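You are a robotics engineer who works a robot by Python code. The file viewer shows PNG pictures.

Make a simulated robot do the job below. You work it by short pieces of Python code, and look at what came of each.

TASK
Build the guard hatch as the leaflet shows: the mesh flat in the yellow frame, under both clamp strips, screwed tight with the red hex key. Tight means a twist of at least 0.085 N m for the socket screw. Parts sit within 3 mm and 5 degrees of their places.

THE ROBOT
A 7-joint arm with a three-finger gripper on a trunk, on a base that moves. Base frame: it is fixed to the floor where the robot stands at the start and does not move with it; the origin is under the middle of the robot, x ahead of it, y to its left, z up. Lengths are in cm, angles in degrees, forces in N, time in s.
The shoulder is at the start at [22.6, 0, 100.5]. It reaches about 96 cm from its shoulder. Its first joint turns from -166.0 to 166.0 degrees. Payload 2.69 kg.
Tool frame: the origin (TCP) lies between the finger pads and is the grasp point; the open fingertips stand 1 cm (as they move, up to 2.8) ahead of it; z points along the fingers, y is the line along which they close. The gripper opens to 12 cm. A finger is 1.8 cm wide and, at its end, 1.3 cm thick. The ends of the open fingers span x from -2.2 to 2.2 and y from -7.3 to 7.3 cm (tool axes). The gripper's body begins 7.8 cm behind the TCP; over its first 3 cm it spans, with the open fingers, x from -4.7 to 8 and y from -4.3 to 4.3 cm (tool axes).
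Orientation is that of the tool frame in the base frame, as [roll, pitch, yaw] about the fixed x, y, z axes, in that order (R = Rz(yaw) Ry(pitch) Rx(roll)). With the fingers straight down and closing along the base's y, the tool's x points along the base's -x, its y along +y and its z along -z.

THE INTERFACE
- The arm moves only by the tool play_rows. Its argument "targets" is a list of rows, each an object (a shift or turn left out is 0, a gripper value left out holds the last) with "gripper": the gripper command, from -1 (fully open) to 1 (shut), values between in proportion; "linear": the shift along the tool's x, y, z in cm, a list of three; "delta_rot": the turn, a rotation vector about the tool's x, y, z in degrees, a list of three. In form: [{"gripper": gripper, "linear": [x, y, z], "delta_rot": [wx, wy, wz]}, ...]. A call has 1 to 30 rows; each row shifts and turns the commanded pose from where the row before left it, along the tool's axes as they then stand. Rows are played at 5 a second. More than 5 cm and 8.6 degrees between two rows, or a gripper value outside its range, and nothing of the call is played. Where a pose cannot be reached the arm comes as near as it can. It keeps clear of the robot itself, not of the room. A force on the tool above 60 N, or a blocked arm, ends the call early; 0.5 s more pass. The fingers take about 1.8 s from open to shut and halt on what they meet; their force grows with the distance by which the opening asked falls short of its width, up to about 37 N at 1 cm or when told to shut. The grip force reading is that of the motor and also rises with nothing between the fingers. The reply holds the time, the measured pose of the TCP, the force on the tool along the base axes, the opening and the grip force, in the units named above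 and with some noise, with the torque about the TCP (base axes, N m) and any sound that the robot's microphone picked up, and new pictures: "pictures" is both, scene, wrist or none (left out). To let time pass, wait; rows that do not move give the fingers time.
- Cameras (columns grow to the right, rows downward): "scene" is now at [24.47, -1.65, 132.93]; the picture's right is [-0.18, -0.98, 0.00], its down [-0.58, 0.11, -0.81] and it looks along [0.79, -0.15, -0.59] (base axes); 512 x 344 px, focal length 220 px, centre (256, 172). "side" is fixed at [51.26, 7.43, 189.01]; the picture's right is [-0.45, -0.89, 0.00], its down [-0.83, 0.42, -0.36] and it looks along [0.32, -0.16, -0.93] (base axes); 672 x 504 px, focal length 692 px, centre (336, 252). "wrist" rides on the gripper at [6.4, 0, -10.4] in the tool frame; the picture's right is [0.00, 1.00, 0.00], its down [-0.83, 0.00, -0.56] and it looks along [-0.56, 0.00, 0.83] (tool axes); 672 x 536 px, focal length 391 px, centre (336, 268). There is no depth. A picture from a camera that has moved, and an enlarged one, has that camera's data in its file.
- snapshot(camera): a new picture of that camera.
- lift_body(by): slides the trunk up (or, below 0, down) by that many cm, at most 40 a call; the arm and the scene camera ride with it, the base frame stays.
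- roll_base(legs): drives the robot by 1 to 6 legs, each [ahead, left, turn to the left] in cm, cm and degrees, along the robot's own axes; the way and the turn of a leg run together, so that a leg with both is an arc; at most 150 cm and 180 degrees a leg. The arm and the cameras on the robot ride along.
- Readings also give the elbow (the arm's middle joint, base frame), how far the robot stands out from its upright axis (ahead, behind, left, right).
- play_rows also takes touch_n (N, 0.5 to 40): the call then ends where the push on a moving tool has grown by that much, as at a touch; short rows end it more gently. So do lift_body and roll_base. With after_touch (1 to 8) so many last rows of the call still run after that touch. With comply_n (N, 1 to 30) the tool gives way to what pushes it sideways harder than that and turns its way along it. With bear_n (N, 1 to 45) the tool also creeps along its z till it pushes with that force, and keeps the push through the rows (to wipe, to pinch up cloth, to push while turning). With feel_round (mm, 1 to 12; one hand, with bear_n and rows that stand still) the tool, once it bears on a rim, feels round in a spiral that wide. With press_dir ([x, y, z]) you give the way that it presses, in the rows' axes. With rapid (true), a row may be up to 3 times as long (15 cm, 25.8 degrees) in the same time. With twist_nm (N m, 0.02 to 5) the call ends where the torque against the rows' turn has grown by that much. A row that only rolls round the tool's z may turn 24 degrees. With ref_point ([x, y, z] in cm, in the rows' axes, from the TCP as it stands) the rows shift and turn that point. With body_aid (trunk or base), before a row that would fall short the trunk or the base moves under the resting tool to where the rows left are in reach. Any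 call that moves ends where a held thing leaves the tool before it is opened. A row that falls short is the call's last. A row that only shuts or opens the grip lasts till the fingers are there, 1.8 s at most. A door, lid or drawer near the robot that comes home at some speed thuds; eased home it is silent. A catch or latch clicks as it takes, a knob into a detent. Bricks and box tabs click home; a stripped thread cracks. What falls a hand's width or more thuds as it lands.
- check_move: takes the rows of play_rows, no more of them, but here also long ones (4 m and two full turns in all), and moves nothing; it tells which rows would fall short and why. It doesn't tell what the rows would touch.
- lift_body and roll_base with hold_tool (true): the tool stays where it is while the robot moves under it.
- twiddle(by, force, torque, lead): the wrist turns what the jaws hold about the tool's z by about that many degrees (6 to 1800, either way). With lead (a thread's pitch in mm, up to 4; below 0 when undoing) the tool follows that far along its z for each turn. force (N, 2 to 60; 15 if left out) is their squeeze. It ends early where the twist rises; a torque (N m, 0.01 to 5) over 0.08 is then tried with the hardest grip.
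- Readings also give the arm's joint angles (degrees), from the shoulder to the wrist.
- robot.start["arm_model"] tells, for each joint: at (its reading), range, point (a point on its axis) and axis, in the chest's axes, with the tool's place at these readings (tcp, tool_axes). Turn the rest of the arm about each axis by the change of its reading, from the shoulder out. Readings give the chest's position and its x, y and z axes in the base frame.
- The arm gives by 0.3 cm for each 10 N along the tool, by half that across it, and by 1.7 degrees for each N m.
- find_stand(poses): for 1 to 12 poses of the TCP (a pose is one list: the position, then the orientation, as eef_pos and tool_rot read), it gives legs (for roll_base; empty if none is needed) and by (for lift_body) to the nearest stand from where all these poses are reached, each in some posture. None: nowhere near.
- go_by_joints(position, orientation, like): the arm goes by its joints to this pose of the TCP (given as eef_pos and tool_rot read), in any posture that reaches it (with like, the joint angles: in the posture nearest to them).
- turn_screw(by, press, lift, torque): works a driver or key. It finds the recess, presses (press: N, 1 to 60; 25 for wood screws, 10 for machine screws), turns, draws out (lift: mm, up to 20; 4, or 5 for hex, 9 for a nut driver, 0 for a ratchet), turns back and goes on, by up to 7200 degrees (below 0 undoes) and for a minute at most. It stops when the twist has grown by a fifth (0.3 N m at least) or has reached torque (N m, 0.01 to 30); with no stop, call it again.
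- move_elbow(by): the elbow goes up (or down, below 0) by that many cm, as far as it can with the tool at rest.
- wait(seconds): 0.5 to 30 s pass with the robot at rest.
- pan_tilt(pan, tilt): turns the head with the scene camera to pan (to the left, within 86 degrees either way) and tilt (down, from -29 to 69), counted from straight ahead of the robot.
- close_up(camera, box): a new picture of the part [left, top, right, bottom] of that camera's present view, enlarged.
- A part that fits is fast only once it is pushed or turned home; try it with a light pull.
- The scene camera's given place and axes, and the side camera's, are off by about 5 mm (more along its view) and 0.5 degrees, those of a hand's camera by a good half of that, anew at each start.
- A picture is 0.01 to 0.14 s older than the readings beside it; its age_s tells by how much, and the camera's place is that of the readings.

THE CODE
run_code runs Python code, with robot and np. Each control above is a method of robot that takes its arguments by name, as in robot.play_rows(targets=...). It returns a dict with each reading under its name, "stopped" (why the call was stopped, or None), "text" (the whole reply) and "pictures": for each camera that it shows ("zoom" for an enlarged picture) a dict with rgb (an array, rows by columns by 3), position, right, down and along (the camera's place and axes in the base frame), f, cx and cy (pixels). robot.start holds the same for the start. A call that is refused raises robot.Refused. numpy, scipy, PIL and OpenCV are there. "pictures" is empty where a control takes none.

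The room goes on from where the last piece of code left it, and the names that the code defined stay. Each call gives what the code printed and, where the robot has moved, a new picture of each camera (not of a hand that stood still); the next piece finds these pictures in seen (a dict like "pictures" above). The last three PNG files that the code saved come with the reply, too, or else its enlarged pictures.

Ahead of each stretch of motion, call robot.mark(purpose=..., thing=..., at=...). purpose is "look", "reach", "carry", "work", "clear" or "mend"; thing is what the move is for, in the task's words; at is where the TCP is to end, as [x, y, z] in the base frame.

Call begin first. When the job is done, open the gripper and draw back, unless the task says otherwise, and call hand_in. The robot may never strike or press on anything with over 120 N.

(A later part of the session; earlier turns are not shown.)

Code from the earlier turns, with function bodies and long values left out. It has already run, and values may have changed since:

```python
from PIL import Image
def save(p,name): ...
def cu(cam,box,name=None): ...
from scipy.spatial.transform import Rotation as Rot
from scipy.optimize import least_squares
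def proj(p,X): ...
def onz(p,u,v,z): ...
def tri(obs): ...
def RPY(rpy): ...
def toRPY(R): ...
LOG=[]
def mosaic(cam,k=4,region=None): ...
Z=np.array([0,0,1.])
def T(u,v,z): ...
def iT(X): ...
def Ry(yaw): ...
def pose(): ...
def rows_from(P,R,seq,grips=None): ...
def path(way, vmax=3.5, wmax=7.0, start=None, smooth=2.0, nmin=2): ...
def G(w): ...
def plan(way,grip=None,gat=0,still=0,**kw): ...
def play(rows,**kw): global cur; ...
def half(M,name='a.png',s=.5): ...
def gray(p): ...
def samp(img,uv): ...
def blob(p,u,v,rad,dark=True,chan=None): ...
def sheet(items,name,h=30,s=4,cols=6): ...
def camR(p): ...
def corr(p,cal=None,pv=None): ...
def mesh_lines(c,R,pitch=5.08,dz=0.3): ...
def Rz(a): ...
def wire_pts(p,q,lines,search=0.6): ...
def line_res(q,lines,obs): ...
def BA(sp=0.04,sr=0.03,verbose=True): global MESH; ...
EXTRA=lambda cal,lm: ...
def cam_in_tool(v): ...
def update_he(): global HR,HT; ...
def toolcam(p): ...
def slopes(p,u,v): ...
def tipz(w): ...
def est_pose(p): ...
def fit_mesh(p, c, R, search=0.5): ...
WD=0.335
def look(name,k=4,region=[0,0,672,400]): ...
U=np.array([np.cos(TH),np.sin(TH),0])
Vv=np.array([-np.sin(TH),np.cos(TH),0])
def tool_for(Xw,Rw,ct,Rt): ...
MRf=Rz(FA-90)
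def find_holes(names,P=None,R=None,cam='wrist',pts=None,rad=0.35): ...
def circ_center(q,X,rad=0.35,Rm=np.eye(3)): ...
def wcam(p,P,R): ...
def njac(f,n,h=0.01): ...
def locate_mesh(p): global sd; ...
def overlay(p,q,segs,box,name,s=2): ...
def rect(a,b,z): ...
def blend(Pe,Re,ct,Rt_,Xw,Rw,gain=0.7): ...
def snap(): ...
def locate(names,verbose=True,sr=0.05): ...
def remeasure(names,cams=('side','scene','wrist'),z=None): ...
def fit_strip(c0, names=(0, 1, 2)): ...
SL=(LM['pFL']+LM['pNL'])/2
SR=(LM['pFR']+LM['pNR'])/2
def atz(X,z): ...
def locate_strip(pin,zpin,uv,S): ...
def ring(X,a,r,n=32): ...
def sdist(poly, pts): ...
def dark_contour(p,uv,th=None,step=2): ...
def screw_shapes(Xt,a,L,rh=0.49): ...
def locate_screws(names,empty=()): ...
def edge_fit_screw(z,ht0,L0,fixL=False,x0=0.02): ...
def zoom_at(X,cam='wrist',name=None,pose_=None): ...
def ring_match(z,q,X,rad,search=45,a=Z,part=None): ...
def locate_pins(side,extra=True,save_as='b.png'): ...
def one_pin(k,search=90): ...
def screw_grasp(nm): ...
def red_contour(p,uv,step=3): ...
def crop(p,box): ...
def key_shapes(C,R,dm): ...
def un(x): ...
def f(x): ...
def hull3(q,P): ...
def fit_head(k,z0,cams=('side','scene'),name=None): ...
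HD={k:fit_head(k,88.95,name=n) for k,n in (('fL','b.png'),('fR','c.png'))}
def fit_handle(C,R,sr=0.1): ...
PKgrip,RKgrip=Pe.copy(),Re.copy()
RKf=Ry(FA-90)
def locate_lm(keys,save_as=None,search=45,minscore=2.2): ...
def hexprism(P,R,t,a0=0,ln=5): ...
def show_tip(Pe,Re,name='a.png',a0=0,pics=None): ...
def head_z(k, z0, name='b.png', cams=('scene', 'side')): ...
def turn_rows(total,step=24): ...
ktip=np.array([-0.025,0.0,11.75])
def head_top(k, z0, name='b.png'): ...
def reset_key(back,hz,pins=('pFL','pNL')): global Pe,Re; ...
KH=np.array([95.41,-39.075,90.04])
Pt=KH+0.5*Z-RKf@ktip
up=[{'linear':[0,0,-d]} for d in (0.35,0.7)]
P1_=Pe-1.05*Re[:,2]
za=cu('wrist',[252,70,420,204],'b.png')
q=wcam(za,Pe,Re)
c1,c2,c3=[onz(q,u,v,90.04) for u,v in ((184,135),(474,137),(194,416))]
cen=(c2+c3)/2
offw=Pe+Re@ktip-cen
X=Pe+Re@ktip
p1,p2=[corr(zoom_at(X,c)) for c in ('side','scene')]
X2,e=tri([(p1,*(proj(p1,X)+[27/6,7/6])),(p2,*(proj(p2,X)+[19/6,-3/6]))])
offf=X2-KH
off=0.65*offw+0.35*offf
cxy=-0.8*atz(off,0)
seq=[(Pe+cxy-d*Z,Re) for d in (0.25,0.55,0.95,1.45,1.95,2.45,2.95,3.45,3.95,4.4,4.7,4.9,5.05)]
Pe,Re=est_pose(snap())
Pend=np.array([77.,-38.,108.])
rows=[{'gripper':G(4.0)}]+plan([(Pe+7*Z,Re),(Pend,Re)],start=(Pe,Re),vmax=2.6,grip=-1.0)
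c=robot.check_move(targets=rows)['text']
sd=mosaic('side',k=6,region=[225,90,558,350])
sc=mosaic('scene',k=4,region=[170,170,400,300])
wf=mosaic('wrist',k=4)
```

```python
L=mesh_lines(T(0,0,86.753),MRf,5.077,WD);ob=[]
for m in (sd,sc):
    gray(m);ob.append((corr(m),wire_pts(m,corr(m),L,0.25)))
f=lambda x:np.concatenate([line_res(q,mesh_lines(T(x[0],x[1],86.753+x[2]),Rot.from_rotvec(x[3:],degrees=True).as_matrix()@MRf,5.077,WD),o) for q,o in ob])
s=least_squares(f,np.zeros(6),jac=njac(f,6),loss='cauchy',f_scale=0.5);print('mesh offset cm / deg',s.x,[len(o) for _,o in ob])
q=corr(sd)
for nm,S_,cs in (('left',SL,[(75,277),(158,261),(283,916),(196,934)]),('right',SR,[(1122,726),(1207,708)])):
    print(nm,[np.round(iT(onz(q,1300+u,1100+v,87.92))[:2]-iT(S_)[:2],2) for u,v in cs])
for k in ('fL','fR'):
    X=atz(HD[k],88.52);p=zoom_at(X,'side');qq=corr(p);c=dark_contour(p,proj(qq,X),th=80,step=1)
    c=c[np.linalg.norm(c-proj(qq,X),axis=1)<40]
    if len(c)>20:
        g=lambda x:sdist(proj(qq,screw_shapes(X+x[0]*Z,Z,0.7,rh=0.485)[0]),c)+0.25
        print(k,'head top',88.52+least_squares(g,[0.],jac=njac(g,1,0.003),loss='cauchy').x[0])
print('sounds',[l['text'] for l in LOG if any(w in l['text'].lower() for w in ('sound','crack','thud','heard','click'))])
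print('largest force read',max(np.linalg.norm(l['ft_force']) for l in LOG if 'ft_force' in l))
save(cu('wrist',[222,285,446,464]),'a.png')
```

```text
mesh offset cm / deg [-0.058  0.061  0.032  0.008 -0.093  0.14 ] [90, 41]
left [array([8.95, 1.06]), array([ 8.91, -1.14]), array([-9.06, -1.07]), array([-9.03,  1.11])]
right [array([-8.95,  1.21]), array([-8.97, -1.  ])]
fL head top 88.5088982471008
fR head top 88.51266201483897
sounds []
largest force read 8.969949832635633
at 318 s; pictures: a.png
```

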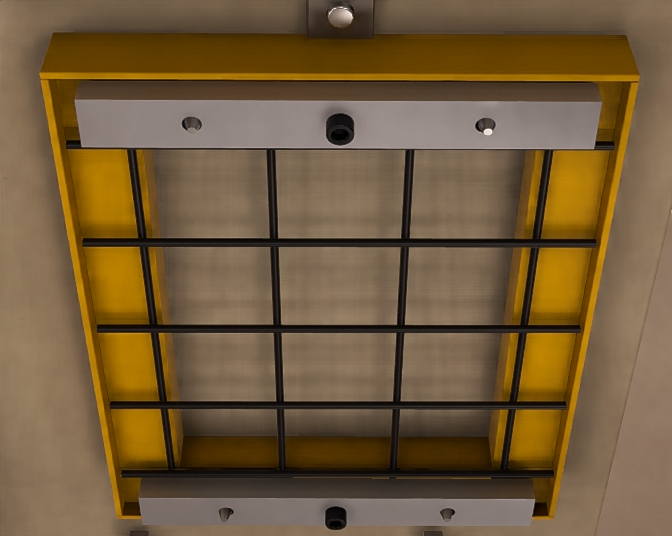

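Request:
hand_in()

```text
Handed in.
```

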